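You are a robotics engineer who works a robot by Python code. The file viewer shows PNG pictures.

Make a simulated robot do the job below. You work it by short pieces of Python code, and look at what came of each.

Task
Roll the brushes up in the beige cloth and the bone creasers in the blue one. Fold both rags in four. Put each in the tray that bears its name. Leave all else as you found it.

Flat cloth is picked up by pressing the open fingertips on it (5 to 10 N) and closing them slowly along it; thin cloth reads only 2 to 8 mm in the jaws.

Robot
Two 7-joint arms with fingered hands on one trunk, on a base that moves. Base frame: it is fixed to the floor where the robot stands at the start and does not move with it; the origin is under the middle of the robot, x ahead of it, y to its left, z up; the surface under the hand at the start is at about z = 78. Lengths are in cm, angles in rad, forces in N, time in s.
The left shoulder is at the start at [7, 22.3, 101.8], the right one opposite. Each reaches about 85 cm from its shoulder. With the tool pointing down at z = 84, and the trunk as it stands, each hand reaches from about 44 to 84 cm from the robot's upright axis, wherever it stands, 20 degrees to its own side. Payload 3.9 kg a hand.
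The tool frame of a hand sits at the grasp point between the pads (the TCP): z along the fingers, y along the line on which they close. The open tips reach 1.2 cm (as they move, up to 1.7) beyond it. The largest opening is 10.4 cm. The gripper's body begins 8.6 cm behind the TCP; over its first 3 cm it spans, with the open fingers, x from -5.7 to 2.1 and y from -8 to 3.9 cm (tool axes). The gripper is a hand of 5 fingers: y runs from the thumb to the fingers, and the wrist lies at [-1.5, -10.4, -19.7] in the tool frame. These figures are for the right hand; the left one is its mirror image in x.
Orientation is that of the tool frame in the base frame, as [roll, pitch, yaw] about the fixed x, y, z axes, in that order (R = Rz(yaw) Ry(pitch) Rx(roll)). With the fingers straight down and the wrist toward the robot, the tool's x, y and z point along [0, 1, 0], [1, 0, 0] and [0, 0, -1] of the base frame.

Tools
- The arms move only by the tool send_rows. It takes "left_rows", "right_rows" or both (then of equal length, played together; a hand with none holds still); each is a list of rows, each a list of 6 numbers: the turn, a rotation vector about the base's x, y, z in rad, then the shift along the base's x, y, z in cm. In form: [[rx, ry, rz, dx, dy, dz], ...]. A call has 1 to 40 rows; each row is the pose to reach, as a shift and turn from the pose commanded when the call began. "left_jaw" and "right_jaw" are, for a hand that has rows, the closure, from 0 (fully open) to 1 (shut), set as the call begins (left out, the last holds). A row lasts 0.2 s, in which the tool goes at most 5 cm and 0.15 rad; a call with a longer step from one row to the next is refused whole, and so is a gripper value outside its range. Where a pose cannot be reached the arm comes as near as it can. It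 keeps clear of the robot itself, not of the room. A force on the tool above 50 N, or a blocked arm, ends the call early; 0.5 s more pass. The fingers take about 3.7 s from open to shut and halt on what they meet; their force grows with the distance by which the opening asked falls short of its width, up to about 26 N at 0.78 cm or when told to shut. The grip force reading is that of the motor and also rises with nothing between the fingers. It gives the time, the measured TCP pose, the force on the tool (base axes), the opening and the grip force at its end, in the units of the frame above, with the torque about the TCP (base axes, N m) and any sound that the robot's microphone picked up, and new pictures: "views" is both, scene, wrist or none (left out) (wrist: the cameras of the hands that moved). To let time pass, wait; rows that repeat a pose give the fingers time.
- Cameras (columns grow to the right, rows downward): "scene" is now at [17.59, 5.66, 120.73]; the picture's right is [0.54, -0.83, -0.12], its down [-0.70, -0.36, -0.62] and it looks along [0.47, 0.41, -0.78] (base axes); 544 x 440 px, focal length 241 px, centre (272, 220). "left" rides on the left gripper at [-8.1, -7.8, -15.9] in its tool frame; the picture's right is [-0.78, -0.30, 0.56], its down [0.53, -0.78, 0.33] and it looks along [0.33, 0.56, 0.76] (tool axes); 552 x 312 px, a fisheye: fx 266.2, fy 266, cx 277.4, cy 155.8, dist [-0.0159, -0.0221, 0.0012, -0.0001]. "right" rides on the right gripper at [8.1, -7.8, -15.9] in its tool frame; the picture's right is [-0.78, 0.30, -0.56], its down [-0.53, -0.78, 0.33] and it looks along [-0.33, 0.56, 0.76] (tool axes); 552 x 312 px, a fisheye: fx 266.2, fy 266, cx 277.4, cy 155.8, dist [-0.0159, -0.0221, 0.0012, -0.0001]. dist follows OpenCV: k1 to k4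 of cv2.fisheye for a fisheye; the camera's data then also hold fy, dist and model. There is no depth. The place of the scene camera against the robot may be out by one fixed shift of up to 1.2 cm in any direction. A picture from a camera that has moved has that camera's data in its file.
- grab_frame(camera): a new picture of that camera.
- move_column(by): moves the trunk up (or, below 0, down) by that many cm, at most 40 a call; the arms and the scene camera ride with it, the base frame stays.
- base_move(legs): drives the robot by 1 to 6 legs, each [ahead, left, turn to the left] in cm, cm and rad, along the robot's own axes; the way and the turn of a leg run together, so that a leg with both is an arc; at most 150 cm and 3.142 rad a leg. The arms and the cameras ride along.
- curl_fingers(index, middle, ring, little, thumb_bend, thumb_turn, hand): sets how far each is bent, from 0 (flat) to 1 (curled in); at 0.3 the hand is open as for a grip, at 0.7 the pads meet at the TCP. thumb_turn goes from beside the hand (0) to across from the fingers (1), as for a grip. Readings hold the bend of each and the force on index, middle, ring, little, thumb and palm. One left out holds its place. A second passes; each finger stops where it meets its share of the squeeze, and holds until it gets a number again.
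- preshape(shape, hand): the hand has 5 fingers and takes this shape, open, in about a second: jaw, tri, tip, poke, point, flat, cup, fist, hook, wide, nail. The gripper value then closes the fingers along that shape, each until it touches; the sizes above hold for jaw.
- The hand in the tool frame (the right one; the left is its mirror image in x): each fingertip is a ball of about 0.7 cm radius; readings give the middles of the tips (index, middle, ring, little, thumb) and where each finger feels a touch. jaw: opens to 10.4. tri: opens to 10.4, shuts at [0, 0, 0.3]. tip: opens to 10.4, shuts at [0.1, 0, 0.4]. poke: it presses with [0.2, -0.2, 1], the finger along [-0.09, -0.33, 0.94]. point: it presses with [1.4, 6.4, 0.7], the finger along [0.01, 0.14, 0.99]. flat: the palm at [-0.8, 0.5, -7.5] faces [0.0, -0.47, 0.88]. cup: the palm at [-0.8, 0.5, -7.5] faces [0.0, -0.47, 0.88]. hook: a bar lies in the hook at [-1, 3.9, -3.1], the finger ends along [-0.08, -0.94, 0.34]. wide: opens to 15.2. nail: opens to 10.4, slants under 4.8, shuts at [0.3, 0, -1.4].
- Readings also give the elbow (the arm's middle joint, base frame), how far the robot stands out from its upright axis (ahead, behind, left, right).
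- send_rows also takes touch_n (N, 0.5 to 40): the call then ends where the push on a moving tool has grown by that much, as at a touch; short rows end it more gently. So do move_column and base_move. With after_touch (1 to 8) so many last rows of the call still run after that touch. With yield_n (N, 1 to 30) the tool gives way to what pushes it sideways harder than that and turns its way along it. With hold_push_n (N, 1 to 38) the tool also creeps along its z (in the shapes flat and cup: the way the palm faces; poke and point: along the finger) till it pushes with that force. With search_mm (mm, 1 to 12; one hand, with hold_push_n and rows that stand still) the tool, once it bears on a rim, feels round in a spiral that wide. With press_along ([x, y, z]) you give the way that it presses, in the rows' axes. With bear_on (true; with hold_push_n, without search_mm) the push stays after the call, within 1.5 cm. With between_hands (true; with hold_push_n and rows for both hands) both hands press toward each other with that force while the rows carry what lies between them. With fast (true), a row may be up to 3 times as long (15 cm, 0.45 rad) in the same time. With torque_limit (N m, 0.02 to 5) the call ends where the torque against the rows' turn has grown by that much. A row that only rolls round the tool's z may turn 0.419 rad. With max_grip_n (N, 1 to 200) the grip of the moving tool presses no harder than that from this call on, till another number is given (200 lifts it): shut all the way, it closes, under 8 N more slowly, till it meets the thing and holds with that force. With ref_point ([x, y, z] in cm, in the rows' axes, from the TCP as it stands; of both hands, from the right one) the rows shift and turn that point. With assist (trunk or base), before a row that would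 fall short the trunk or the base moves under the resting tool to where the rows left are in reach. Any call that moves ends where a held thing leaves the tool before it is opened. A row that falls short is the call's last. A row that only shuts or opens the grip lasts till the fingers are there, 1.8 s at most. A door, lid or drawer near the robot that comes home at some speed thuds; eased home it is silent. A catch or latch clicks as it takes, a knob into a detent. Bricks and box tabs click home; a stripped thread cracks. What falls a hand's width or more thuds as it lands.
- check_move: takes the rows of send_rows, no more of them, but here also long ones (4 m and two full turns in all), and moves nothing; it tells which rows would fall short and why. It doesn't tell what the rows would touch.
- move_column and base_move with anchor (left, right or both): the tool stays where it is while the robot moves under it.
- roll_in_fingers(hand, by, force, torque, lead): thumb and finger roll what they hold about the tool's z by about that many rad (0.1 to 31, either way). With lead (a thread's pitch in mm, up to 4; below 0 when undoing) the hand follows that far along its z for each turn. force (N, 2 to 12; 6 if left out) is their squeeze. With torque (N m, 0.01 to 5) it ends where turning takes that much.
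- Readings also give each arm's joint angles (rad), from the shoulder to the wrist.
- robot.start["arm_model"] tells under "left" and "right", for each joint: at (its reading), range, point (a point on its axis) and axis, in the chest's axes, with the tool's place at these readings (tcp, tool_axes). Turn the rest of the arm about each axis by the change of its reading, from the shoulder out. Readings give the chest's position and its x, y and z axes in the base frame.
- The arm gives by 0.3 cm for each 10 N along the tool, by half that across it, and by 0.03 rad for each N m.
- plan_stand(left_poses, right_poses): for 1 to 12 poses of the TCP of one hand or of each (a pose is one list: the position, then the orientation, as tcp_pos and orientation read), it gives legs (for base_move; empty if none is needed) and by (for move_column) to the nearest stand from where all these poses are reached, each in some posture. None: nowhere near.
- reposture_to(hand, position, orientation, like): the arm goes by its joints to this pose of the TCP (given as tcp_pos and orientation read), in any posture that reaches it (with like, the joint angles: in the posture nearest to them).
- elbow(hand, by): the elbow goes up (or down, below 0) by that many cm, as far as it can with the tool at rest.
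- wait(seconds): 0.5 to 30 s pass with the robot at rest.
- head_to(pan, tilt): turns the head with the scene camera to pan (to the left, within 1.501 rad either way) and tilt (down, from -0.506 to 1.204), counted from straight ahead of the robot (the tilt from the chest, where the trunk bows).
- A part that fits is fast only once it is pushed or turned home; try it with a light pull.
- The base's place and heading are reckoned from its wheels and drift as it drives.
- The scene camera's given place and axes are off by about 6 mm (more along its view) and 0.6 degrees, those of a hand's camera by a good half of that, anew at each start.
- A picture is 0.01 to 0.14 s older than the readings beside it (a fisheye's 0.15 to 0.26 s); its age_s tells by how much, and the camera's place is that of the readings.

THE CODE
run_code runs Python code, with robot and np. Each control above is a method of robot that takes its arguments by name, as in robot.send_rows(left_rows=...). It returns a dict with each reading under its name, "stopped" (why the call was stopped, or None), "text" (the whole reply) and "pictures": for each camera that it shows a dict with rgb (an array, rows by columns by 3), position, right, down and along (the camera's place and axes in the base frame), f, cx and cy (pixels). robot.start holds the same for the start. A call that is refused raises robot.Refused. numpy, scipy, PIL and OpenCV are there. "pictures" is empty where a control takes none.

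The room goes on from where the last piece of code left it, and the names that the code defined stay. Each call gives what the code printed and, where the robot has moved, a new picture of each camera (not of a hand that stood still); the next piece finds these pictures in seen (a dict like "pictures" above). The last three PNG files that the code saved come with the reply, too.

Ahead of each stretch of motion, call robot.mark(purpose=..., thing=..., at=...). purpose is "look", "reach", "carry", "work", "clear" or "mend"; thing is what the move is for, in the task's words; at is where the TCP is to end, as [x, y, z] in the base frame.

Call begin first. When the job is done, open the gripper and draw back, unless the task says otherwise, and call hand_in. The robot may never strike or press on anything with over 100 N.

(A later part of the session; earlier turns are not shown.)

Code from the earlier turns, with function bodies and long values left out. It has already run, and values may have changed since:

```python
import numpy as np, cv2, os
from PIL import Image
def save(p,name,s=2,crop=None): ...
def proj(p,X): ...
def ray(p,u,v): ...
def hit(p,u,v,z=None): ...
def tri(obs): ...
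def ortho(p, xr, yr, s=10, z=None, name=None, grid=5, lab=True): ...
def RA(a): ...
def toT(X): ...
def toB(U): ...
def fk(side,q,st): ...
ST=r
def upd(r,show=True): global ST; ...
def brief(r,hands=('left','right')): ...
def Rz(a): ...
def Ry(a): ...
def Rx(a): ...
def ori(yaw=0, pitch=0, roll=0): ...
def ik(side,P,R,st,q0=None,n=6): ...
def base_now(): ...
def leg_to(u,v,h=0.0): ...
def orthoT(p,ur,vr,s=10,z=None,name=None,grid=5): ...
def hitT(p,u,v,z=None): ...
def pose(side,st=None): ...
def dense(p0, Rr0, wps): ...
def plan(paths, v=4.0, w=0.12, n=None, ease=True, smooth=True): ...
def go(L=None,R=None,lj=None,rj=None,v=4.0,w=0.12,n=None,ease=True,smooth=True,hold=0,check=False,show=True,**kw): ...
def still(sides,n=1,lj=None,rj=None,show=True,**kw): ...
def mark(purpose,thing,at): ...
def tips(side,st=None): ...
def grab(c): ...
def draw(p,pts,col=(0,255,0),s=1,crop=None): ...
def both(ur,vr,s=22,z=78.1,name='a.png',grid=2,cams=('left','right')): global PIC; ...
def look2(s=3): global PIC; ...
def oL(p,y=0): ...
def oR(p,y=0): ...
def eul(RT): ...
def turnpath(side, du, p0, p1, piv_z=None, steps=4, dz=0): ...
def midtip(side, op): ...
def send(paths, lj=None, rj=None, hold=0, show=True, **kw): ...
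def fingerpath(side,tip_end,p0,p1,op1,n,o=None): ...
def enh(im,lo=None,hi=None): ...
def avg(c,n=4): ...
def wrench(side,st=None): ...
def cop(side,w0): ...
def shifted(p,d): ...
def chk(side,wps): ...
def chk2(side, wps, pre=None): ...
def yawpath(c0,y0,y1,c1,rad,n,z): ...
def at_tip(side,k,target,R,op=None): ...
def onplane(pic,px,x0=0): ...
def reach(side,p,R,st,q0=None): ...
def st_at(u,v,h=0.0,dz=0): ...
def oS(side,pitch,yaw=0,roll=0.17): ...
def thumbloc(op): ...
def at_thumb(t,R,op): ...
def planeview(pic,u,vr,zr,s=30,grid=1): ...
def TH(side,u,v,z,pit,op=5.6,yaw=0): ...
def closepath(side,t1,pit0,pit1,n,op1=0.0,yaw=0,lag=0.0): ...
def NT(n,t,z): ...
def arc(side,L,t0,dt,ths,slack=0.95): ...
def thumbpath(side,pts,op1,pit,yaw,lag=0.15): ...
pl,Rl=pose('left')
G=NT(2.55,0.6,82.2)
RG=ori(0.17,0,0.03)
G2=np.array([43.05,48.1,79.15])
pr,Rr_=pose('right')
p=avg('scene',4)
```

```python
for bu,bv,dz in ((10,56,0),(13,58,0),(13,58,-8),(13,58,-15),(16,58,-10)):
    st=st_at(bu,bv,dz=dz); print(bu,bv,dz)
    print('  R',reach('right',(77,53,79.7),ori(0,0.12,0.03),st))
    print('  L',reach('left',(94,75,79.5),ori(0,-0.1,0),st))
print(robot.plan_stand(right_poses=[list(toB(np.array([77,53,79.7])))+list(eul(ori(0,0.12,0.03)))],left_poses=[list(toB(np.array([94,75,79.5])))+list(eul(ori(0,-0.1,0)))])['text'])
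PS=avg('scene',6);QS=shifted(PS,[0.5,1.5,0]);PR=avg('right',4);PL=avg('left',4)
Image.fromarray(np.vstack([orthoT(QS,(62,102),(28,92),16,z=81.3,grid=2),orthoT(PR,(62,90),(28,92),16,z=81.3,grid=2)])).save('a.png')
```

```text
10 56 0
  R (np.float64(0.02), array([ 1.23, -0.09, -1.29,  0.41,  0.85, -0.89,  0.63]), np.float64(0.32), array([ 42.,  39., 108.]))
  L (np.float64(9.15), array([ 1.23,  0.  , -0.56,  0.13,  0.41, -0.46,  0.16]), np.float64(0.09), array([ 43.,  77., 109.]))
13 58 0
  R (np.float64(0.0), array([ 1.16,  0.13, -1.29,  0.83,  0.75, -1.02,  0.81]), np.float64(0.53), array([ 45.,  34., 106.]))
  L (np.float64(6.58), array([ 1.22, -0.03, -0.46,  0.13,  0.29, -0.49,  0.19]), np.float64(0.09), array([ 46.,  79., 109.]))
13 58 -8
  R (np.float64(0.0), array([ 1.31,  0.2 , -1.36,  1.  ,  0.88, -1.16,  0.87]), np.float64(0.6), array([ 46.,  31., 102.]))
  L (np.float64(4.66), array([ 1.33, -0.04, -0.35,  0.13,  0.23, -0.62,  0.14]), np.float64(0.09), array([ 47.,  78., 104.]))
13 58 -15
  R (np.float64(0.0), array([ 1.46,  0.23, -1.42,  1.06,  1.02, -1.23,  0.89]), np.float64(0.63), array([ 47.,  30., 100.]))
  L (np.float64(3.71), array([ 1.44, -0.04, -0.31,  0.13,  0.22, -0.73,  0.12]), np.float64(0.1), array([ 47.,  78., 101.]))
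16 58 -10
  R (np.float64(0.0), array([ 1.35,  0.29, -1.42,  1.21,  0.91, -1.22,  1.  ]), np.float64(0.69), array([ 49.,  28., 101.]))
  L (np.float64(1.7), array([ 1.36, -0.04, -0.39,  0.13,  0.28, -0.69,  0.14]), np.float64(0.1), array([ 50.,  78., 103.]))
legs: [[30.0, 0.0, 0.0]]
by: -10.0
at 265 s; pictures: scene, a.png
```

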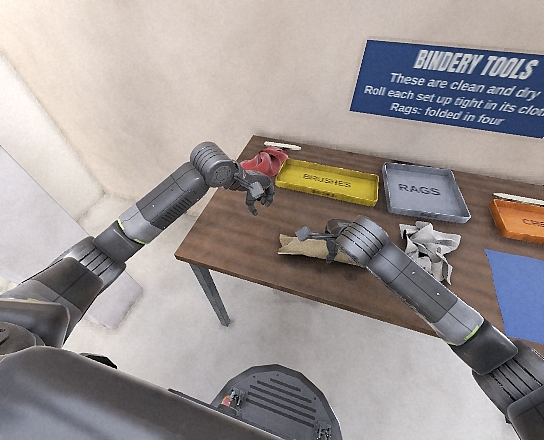

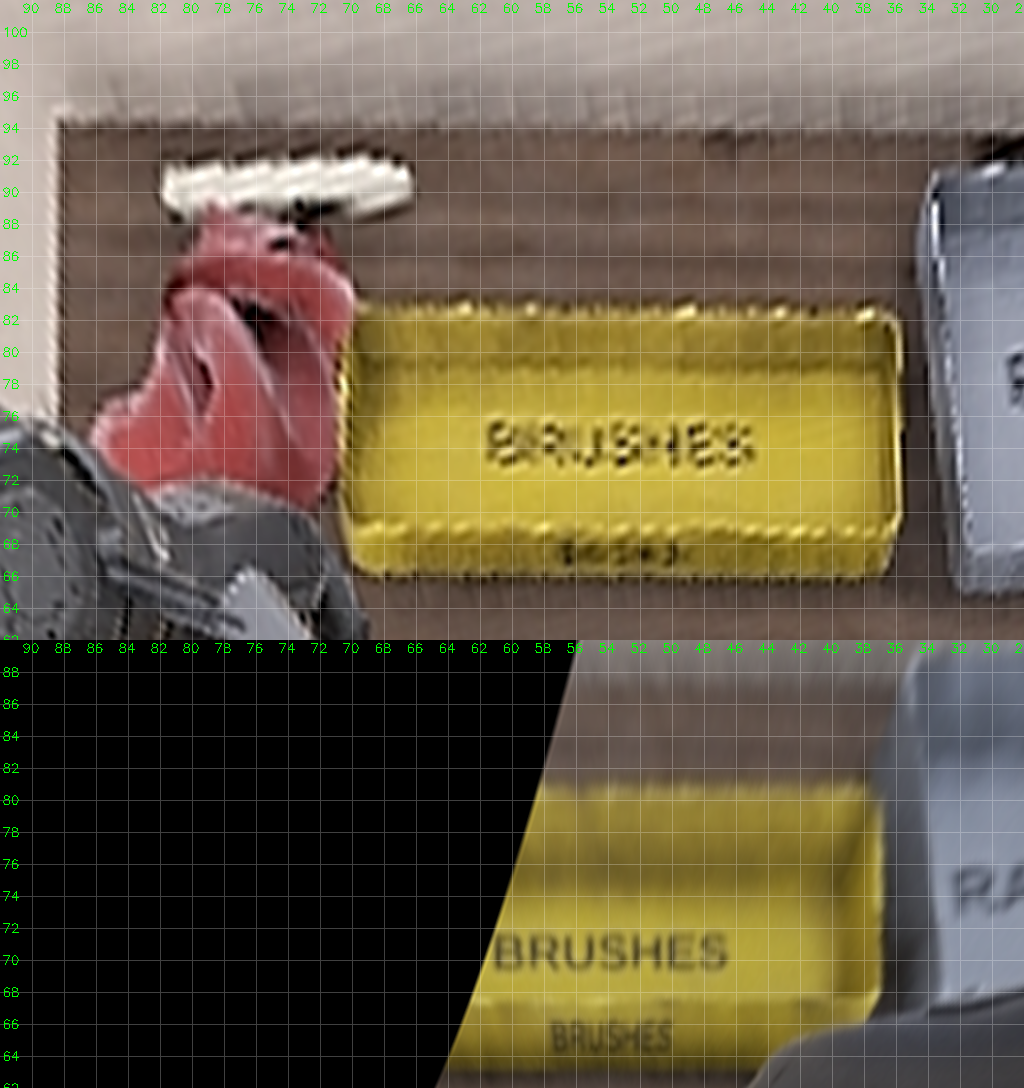

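```python
r=robot.base_move(legs=[leg_to(15,57)]); upd(r); print(base_now(), ST['stands out'])
look2(2.5)
```

```text
t 272.7 stopped: None
  left T [66.16 75.84 87.92] F [0.1 0.1 0. ] open 2.77 gf 0.1 ff [0.0, 0.0, 0.0, 0.1, 0.0, 0.0] q [ 0.64  0.64 -0.56  1.8   0.77 -1.31  0.25] elb [34. 98. 98.]
  right T [61.63 54.9  82.61] F [ 0.6 -0.4 -1. ] open 3.99 gf 7.1 ff [0.1, 0.1, 0.0, 0.1, 6.9, 0.0] q [ 0.73  0.36 -1.05  1.82  0.29 -1.43  0.95] elb [38. 25. 96.]
(array([14.70576412, 57.36052738]), 0.0) [58.0, 36.0, 49.0, 39.0]
at 273 s; pictures: scene, right, left, b.png
```

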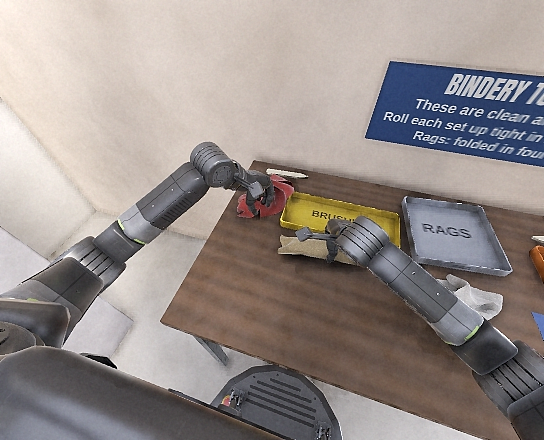

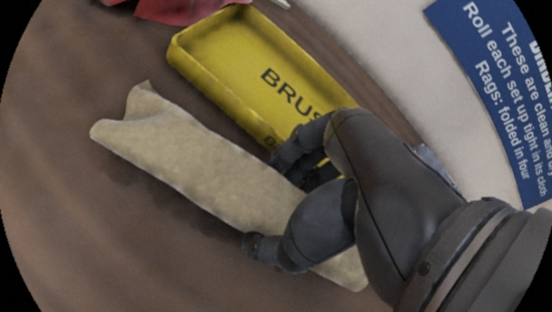

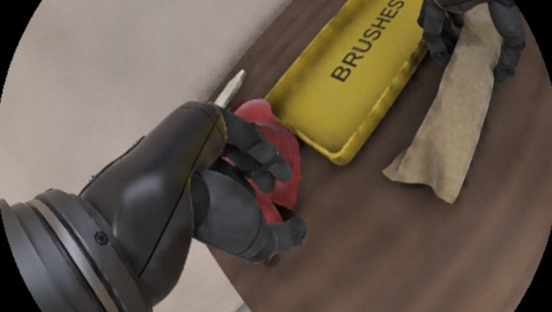

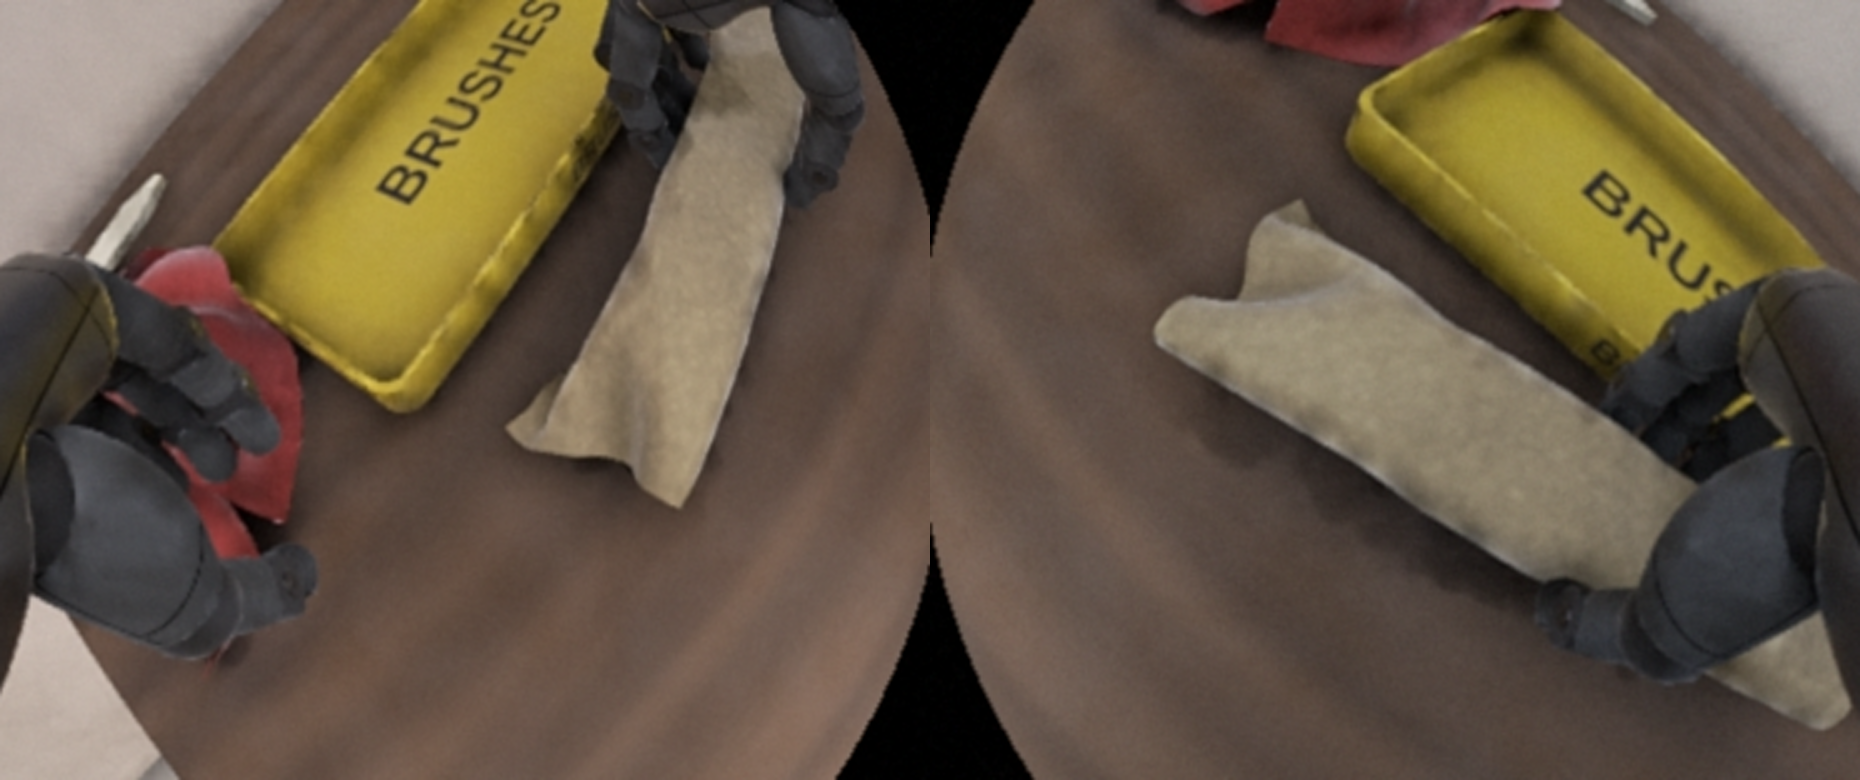

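```python
PL=avg('left',5);PR=avg('right',5);PS=avg('scene',5)
QL=shifted(PL,[0.35,-0.5,0]);QR=shifted(PR,[-0.35,0.5,0]);QS=shifted(PS,[0.5,1.5,0])
def triB(a,b):
    X,e=tri([(QL,a[0]/2.5+180-.3,a[1]/2.5-.3),(QR,(b[0]-930)/2.5-.3,b[1]/2.5-.3)]); return toT(X).round(2),np.round(e[0],2)
print('rim NL',triB((385,388),(1365,95)))
print('tail corner',triB((507,428),(1300,200)))
print('near-left fold',triB((680,505),(1158,335)))
print('creaser tip',triB((161,176),(1654,20)))
Image.fromarray(np.hstack([orthoT(Q,(54,100),(34,84),12,z=80.8,grid=2) for Q in (QL,QR,QS)])).save('a.png')
```

```text
rim NL (array([69.07, 70.29, 80.92]), np.float64(0.12))
tail corner (array([64.24, 68.65, 80.1 ]), np.float64(0.18))
near-left fold (array([56.93, 67.61, 82.05]), np.float64(0.23))
creaser tip (array([94.58, 66.81, 78.11]), np.float64(0.03))
at 273 s; pictures: a.png
```

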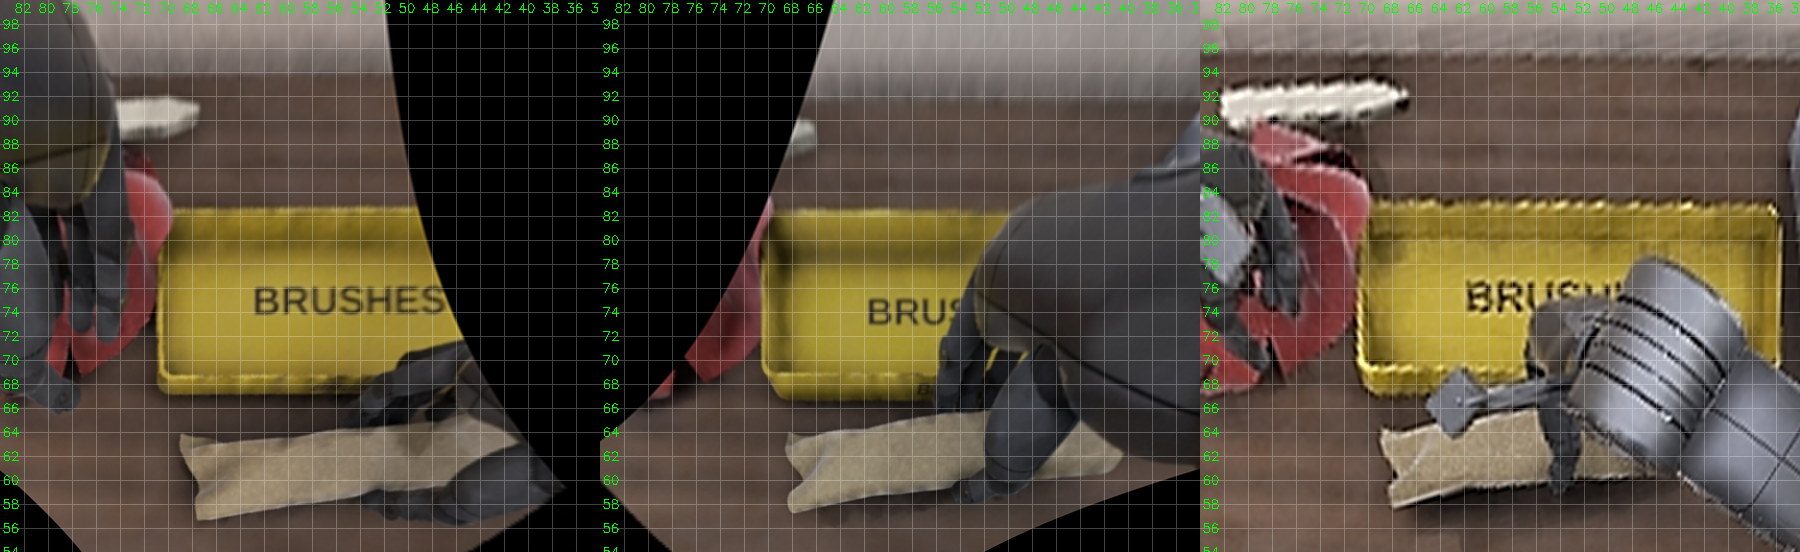

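```python
RG2=ori(0.03,0.0,0.03)
go(R=[(np.array([64.5,54.0,82.9]),RG2),(np.array([68,53.6,82.75]),RG2),(np.array([73.2,53.6,82.65]),RG2)],v=[2,1.6,1.4])
look2(2.5)
```

```text
t 275.3 stopped: None
  right T [73.2  53.67 82.67] F [ 0.  -0.3 -1.2] open 3.96 gf 7.4 ff [0.0, 0.1, 0.1, 0.1, 7.0, 0.0] q [ 0.88  0.22 -0.97  1.36  0.33 -1.29  0.86] elb [42. 30. 99.]
at 276 s; pictures: scene, right, b.png
```

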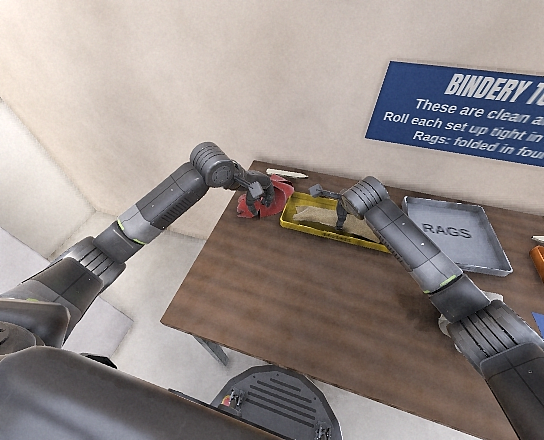

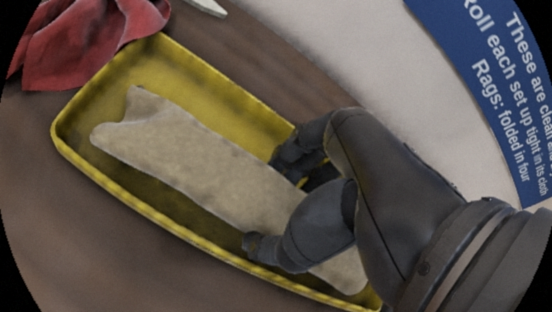

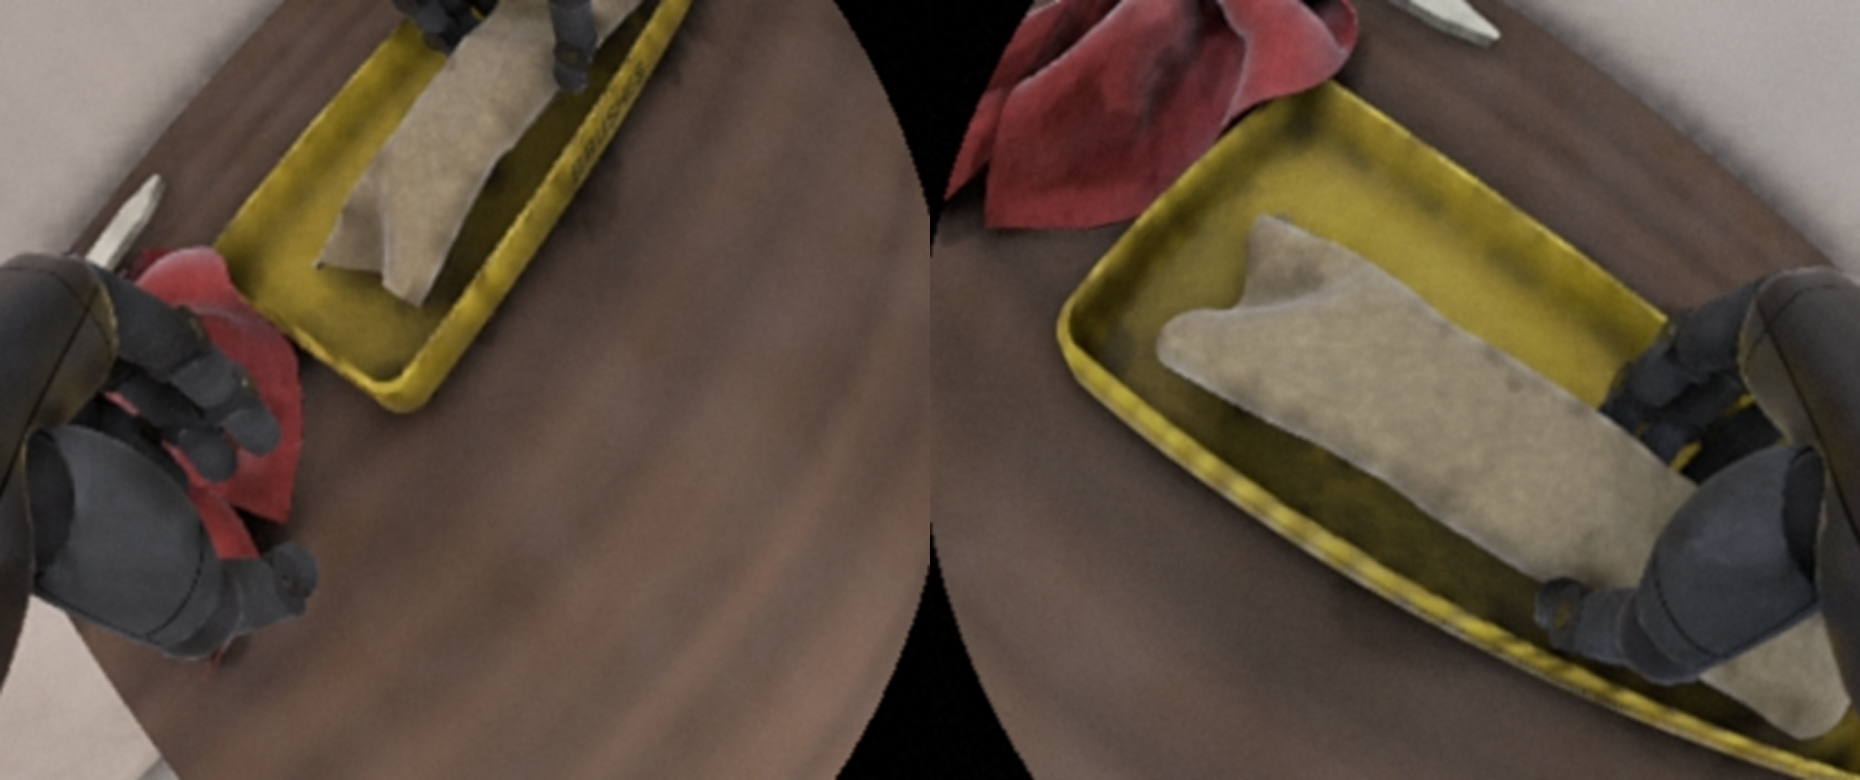

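```python
path=[(np.array([73.7,53.6,81.8]),ori(0.03,0.12,0.03)),(np.array([74.6,53.6,80.7]),ori(0.03,0.16,0.03)),(np.array([76.0,53.6,80.0]),ori(0.03,0.06,0.03)),(np.array([76.6,53.6,79.7]),ori(0.03,0.0,0.03)),(np.array([76.7,53.6,79.2]),ori(0.03,0.0,0.03))]
go(R=path,v=[0.7,0.7,0.6,0.5,0.3],touch_n=2.5)
print(tips('right').round(2))
look2(2.5)
```

```text
t 277.3 stopped: stopped in row 5 (right hand): the force on the tool changed by as much as was asked; the commanded pose now lies on the row's line, as far along as the tool got
  right T [74.32 53.64 81.19] F [ 1.2 -0.4  4. ] open 3.46 gf 7.4 ff [0.0, 0.1, 0.1, 0.0, 4.0, 0.0] q [ 0.96  0.14 -0.95  1.14  0.48 -1.29  0.75] elb [ 44.  32. 100.]
[[76.51 54.29 80.49]
 [76.73 52.56 80.34]
 [76.5  51.02 80.74]
 [76.77 49.31 81.95]
 [71.81 53.55 81.3 ]]
at 277 s; pictures: scene, right, b.png
```

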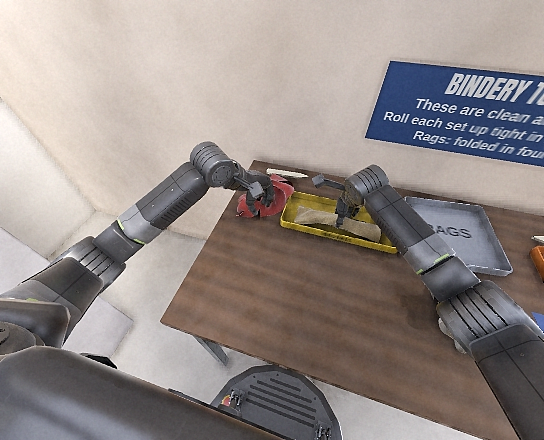

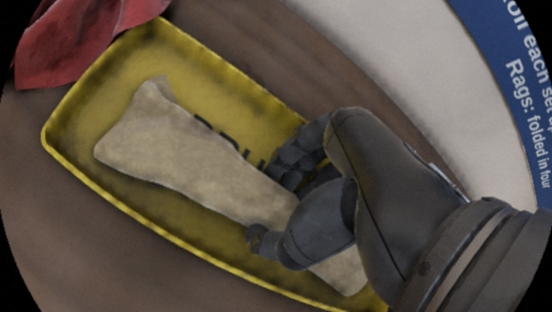

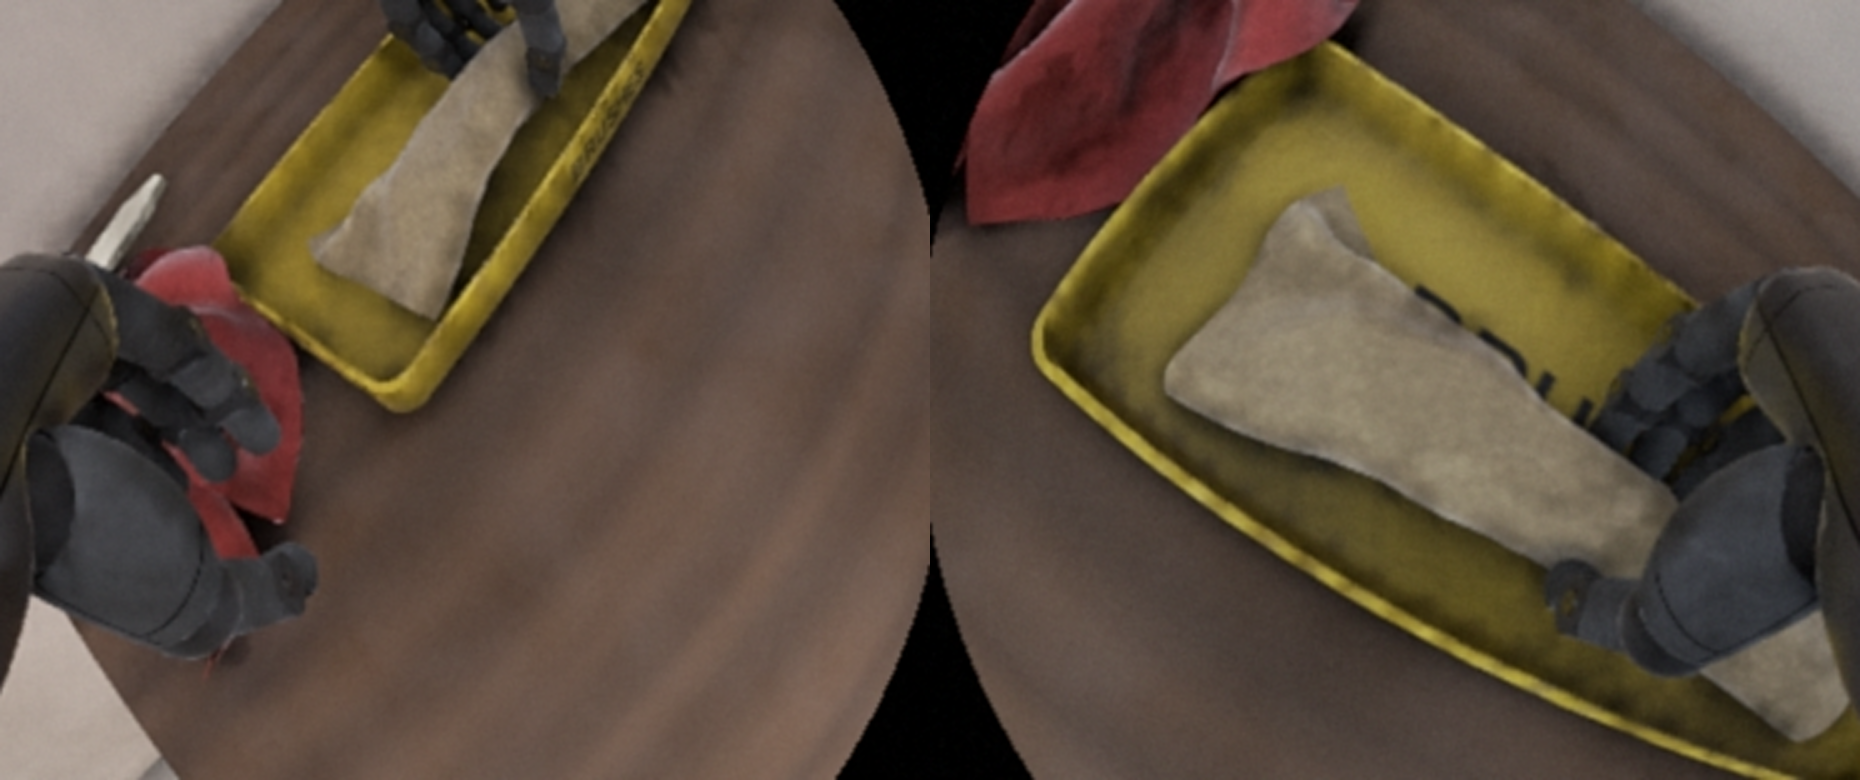

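```python
PL=avg('left',5);PR=avg('right',5);PS=avg('scene',5)
QL=shifted(PL,[0.35,-0.5,0]);QR=shifted(PR,[-0.35,0.5,0]);QS=shifted(PS,[0.5,1.5,0])
Image.fromarray(np.vstack([np.hstack([orthoT(Q,(66,85),(34,73),20,z=z,grid=2) for Q in (QL,QR)]) for z in (78.6,80.6)])).save('a.png')
save(PL,'l.png',6,(290,0,470,150)); save(PS,'s.png',9,(275,175,405,260))
```

```text
at 277 s; pictures: a.png, l.png, s.png
```

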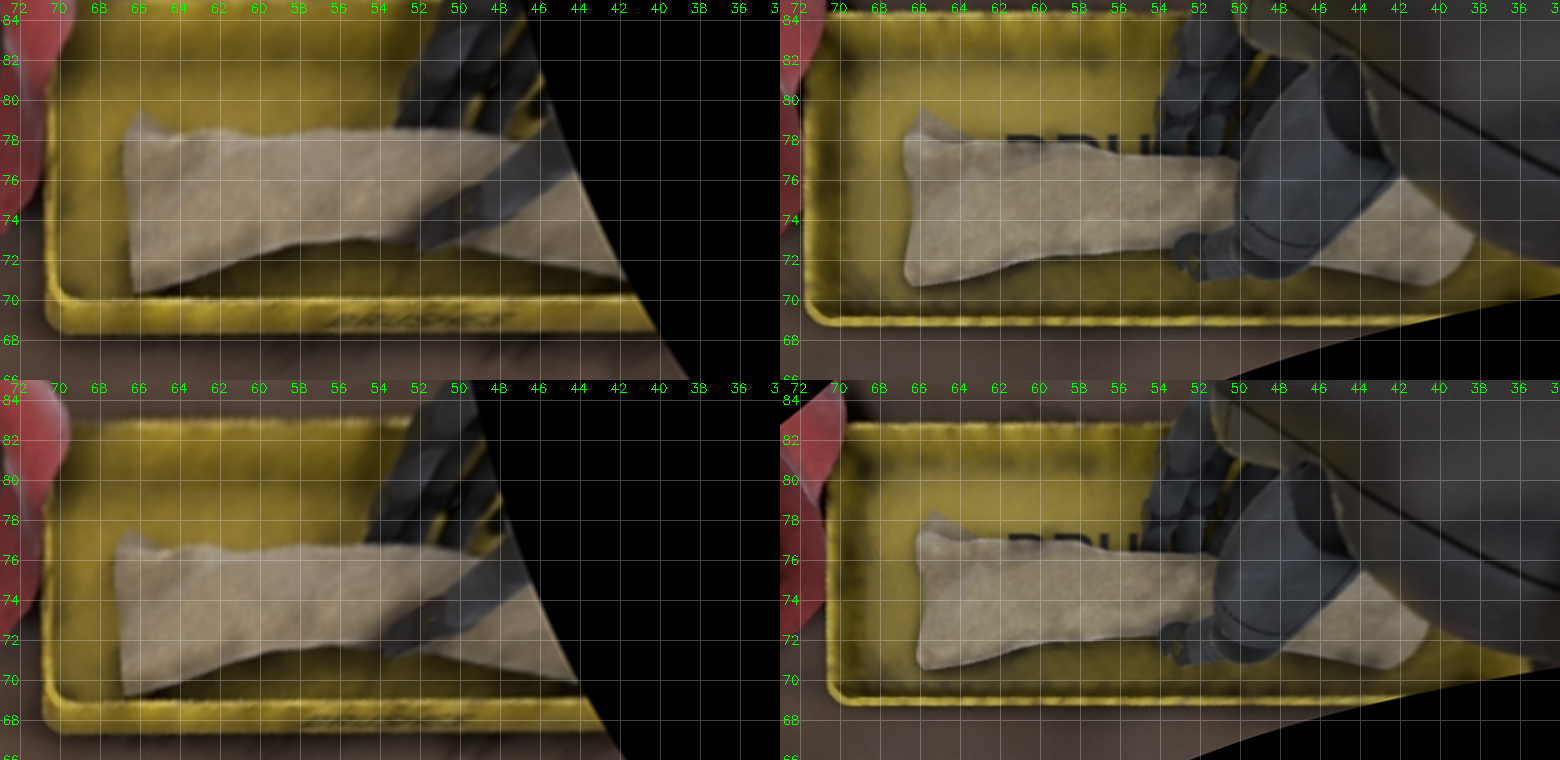

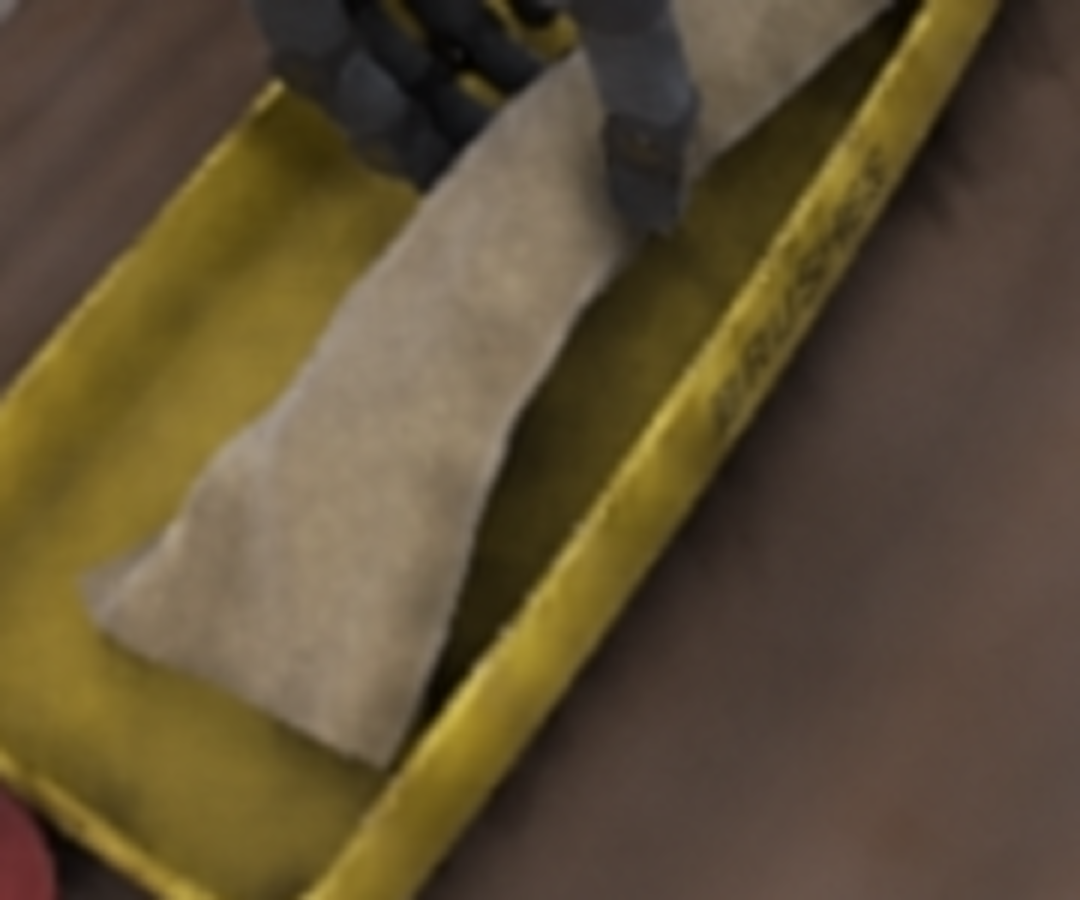

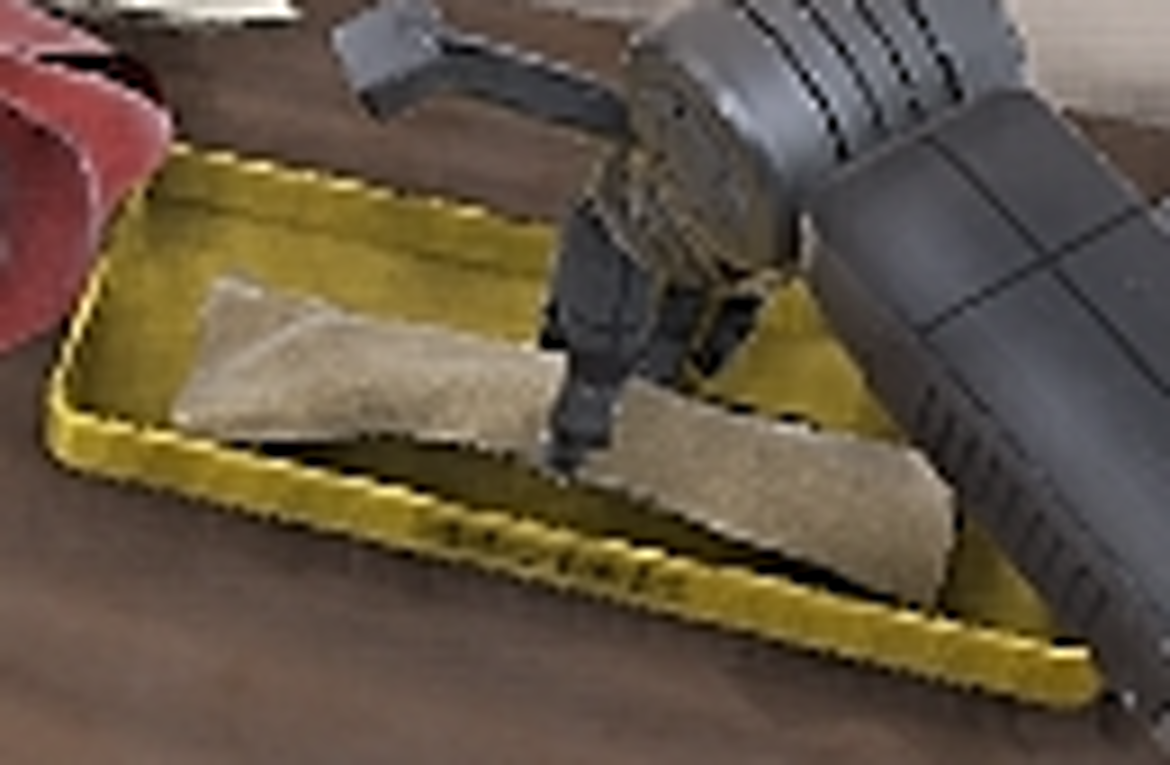

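```python
mark('clear','roll of brushes',(72,50,90))
pr,Rr_=pose('right')
still(['right'],3,rj=0.5)
go(R=[(pr+[0,0,2.5],Rr_),(np.array([73,49,88.]),ori(0.0,0,0.03))],v=[1.5,3.5])
PL=avg('left',5);PR=avg('right',5);PS=avg('scene',5)
QL=shifted(PL,[0.35,-0.5,0]);QR=shifted(PR,[-0.35,0.5,0]);QS=shifted(PS,[0.5,1.5,0])
Image.fromarray(np.vstack([np.hstack([orthoT(Q,(66,85),(34,73),20,z=z,grid=2) for Q in (QL,QR)]) for z in (78.6,80.6)])).save('a.png')
save(PL,'l.png',6,(290,0,470,150)); save(PS,'s.png',9,(275,175,405,260))
```

```text
t 279.2 stopped: None
  right T [74.33 53.59 81.18] F [ 0.8 -0.4 -0.3] open 5.25 gf 0.1 ff [0.1, 0.0, 0.1, 0.0, 0.0, 0.1] q [ 0.96  0.14 -0.95  1.14  0.48 -1.29  0.75] elb [ 44.  32. 100.]
t 280.7 stopped: None
  right T [72.96 48.95 87.79] F [ 0.9 -0.3  0.1] open 5.25 gf 0.2 ff [0.0, 0.0, 0.0, 0.0, 0.1, 0.0] q [ 0.92  0.33 -0.9   1.52  0.42 -1.4   0.83] elb [ 42.  26. 100.]
at 281 s; pictures: scene, right, a.png, l.png, s.png
```

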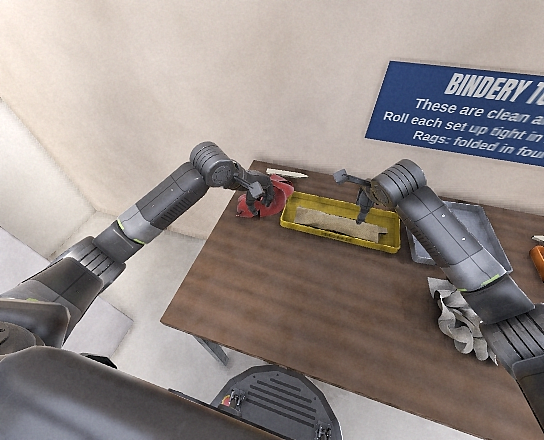

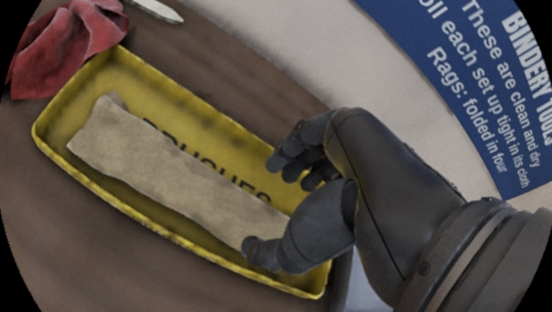

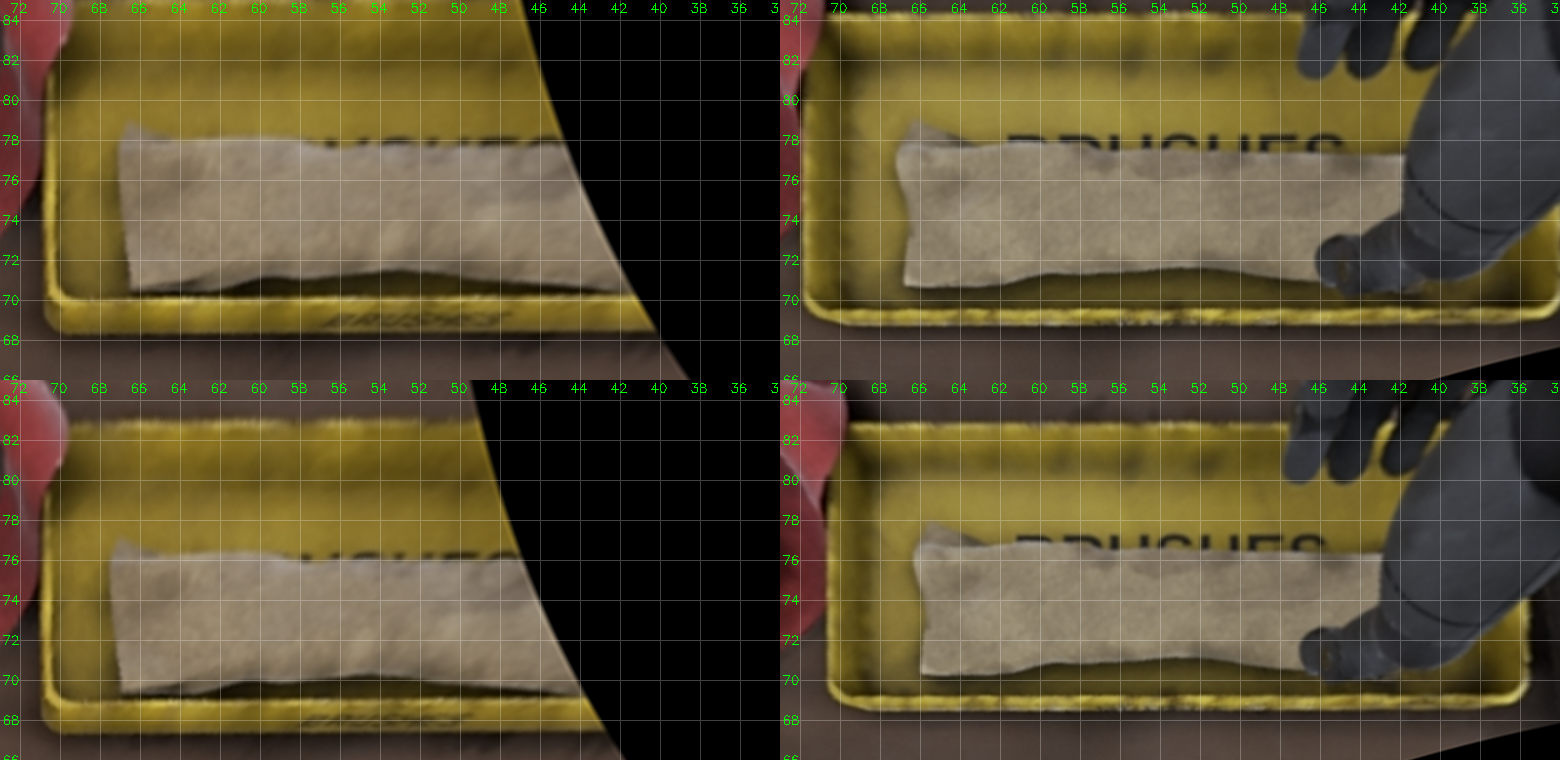

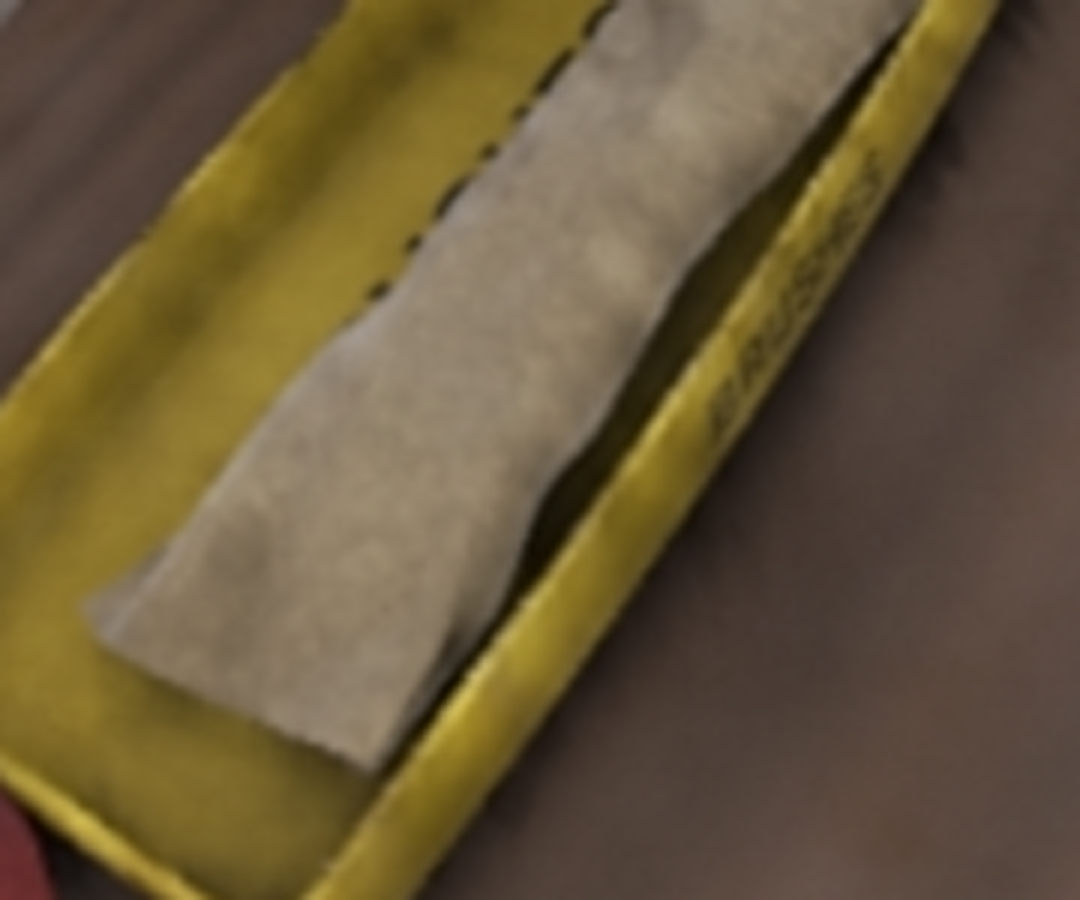

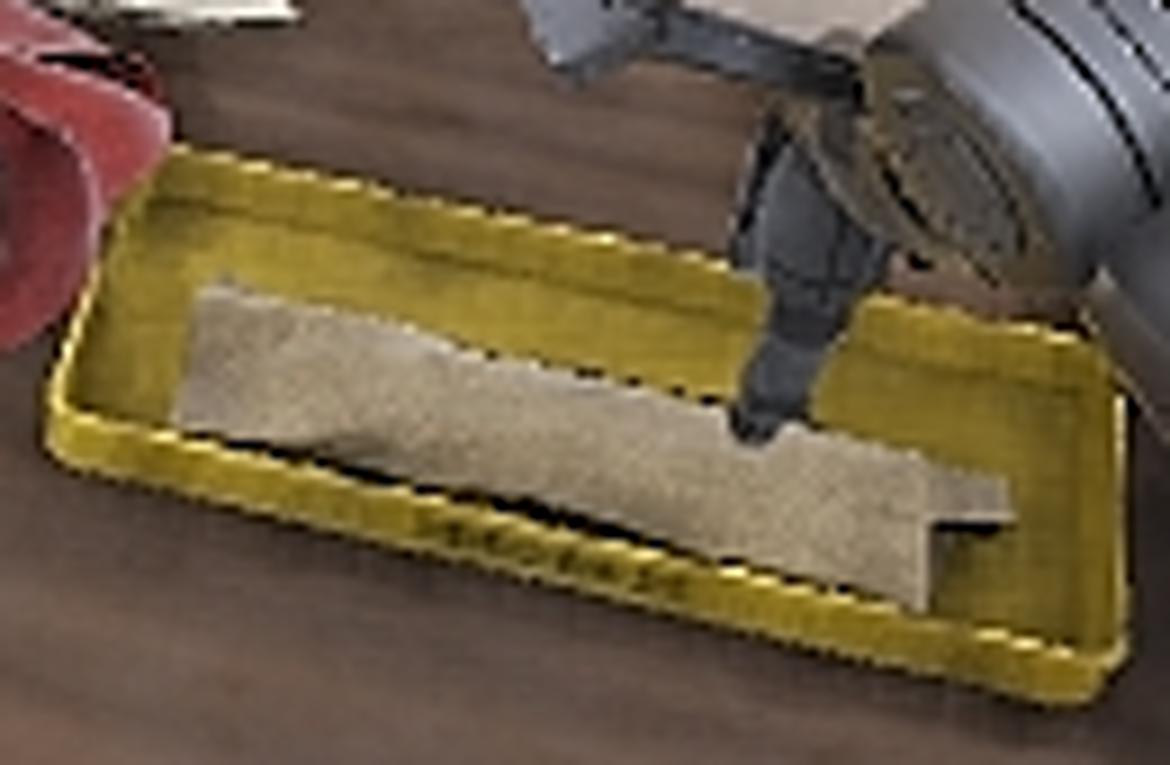

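```python
r=robot.head_to(pan=0.3,tilt=0.85) if False else None
Image.fromarray(np.hstack([orthoT(Q,(80,104),(60,90),20,z=78.5,grid=2) for Q in (QL,QR,QS)])).save('a.png')
for bu in (19,21,23,25):
    st=st_at(bu,56); print(bu,reach('left',(94,75,79.8),ori(0,0,0),st), reach('left',(94,75,86),ori(0,-0.1,0),st))
```

```text
19 (np.float64(2.07), array([ 1.25,  0.03, -0.92,  0.13,  0.81, -0.63,  0.14]), np.float64(0.1), array([ 52.,  77., 109.])) (np.float64(0.01), array([ 1.27,  0.17, -1.1 ,  0.46,  0.82, -0.73,  0.36]), np.float64(0.42), array([ 52.,  82., 109.]))
21 (np.float64(0.38), array([ 1.25,  0.04, -0.97,  0.15,  0.85, -0.66,  0.15]), np.float64(0.12), array([ 54.,  78., 109.])) (np.float64(0.0), array([ 1.2 ,  0.29, -1.1 ,  0.73,  0.73, -0.82,  0.5 ]), np.float64(0.69), array([ 53.,  86., 107.]))
23 (np.float64(0.0), array([ 1.16,  0.22, -1.1 ,  0.56,  0.8 , -0.78,  0.41]), np.float64(0.53), array([ 55.,  83., 106.])) (np.float64(0.0), array([ 1.11,  0.34, -0.97,  0.91,  0.6 , -0.92,  0.54]), np.float64(0.74), array([ 53.,  87., 105.]))
25 (np.float64(0.0), array([ 1.1 ,  0.31, -1.1 ,  0.78,  0.72, -0.85,  0.53]), np.float64(0.71), array([ 55.,  86., 105.])) (np.float64(0.0), array([ 1.12,  0.43, -1.11,  1.06,  0.64, -0.93,  0.67]), np.float64(0.83), array([ 55.,  90., 106.]))
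at 281 s; pictures: a.png
```

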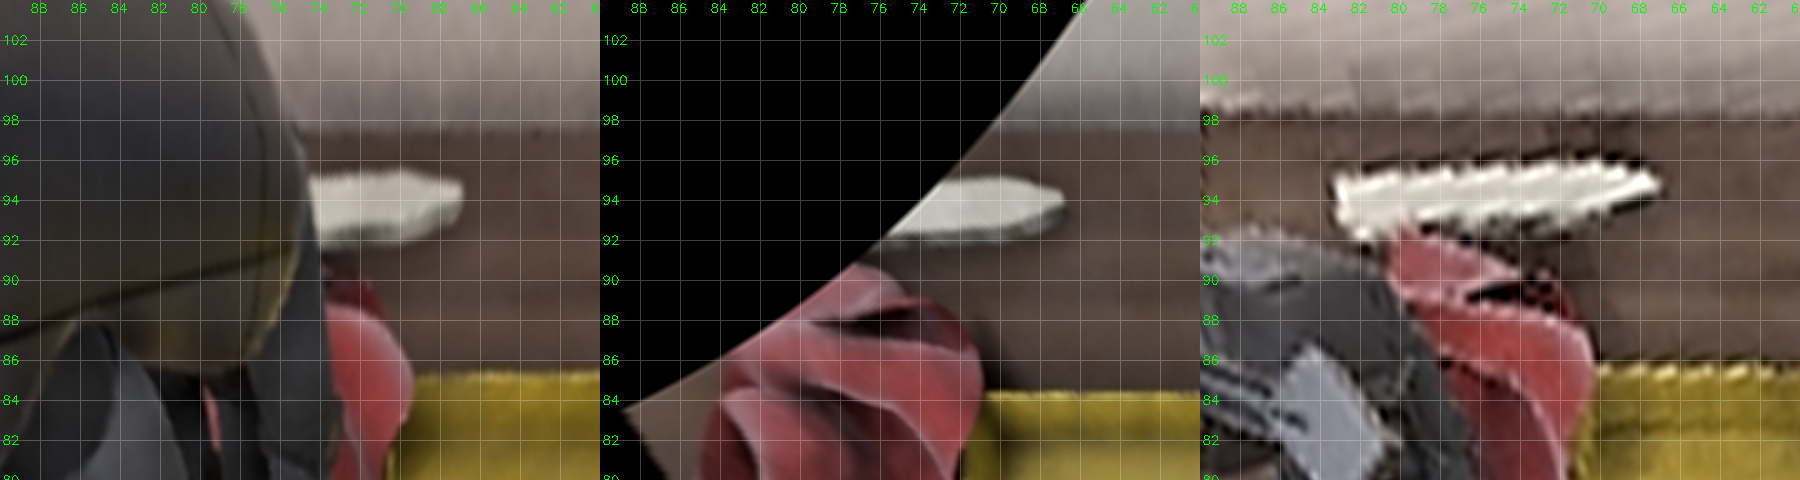

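```python
print(toT(QR['position']),toT(QS['position']))
Image.fromarray(np.vstack([np.hstack([planeview(Q,u,(10,60),(80,115),s=12) for Q in (QR,QS)]) for u in (98,102)])).save('a.png')
```

```text
[ 65.41230759  56.21165869 103.96      ] [ 23.58849215  58.4261491  138.19      ]
at 281 s; pictures: a.png
```

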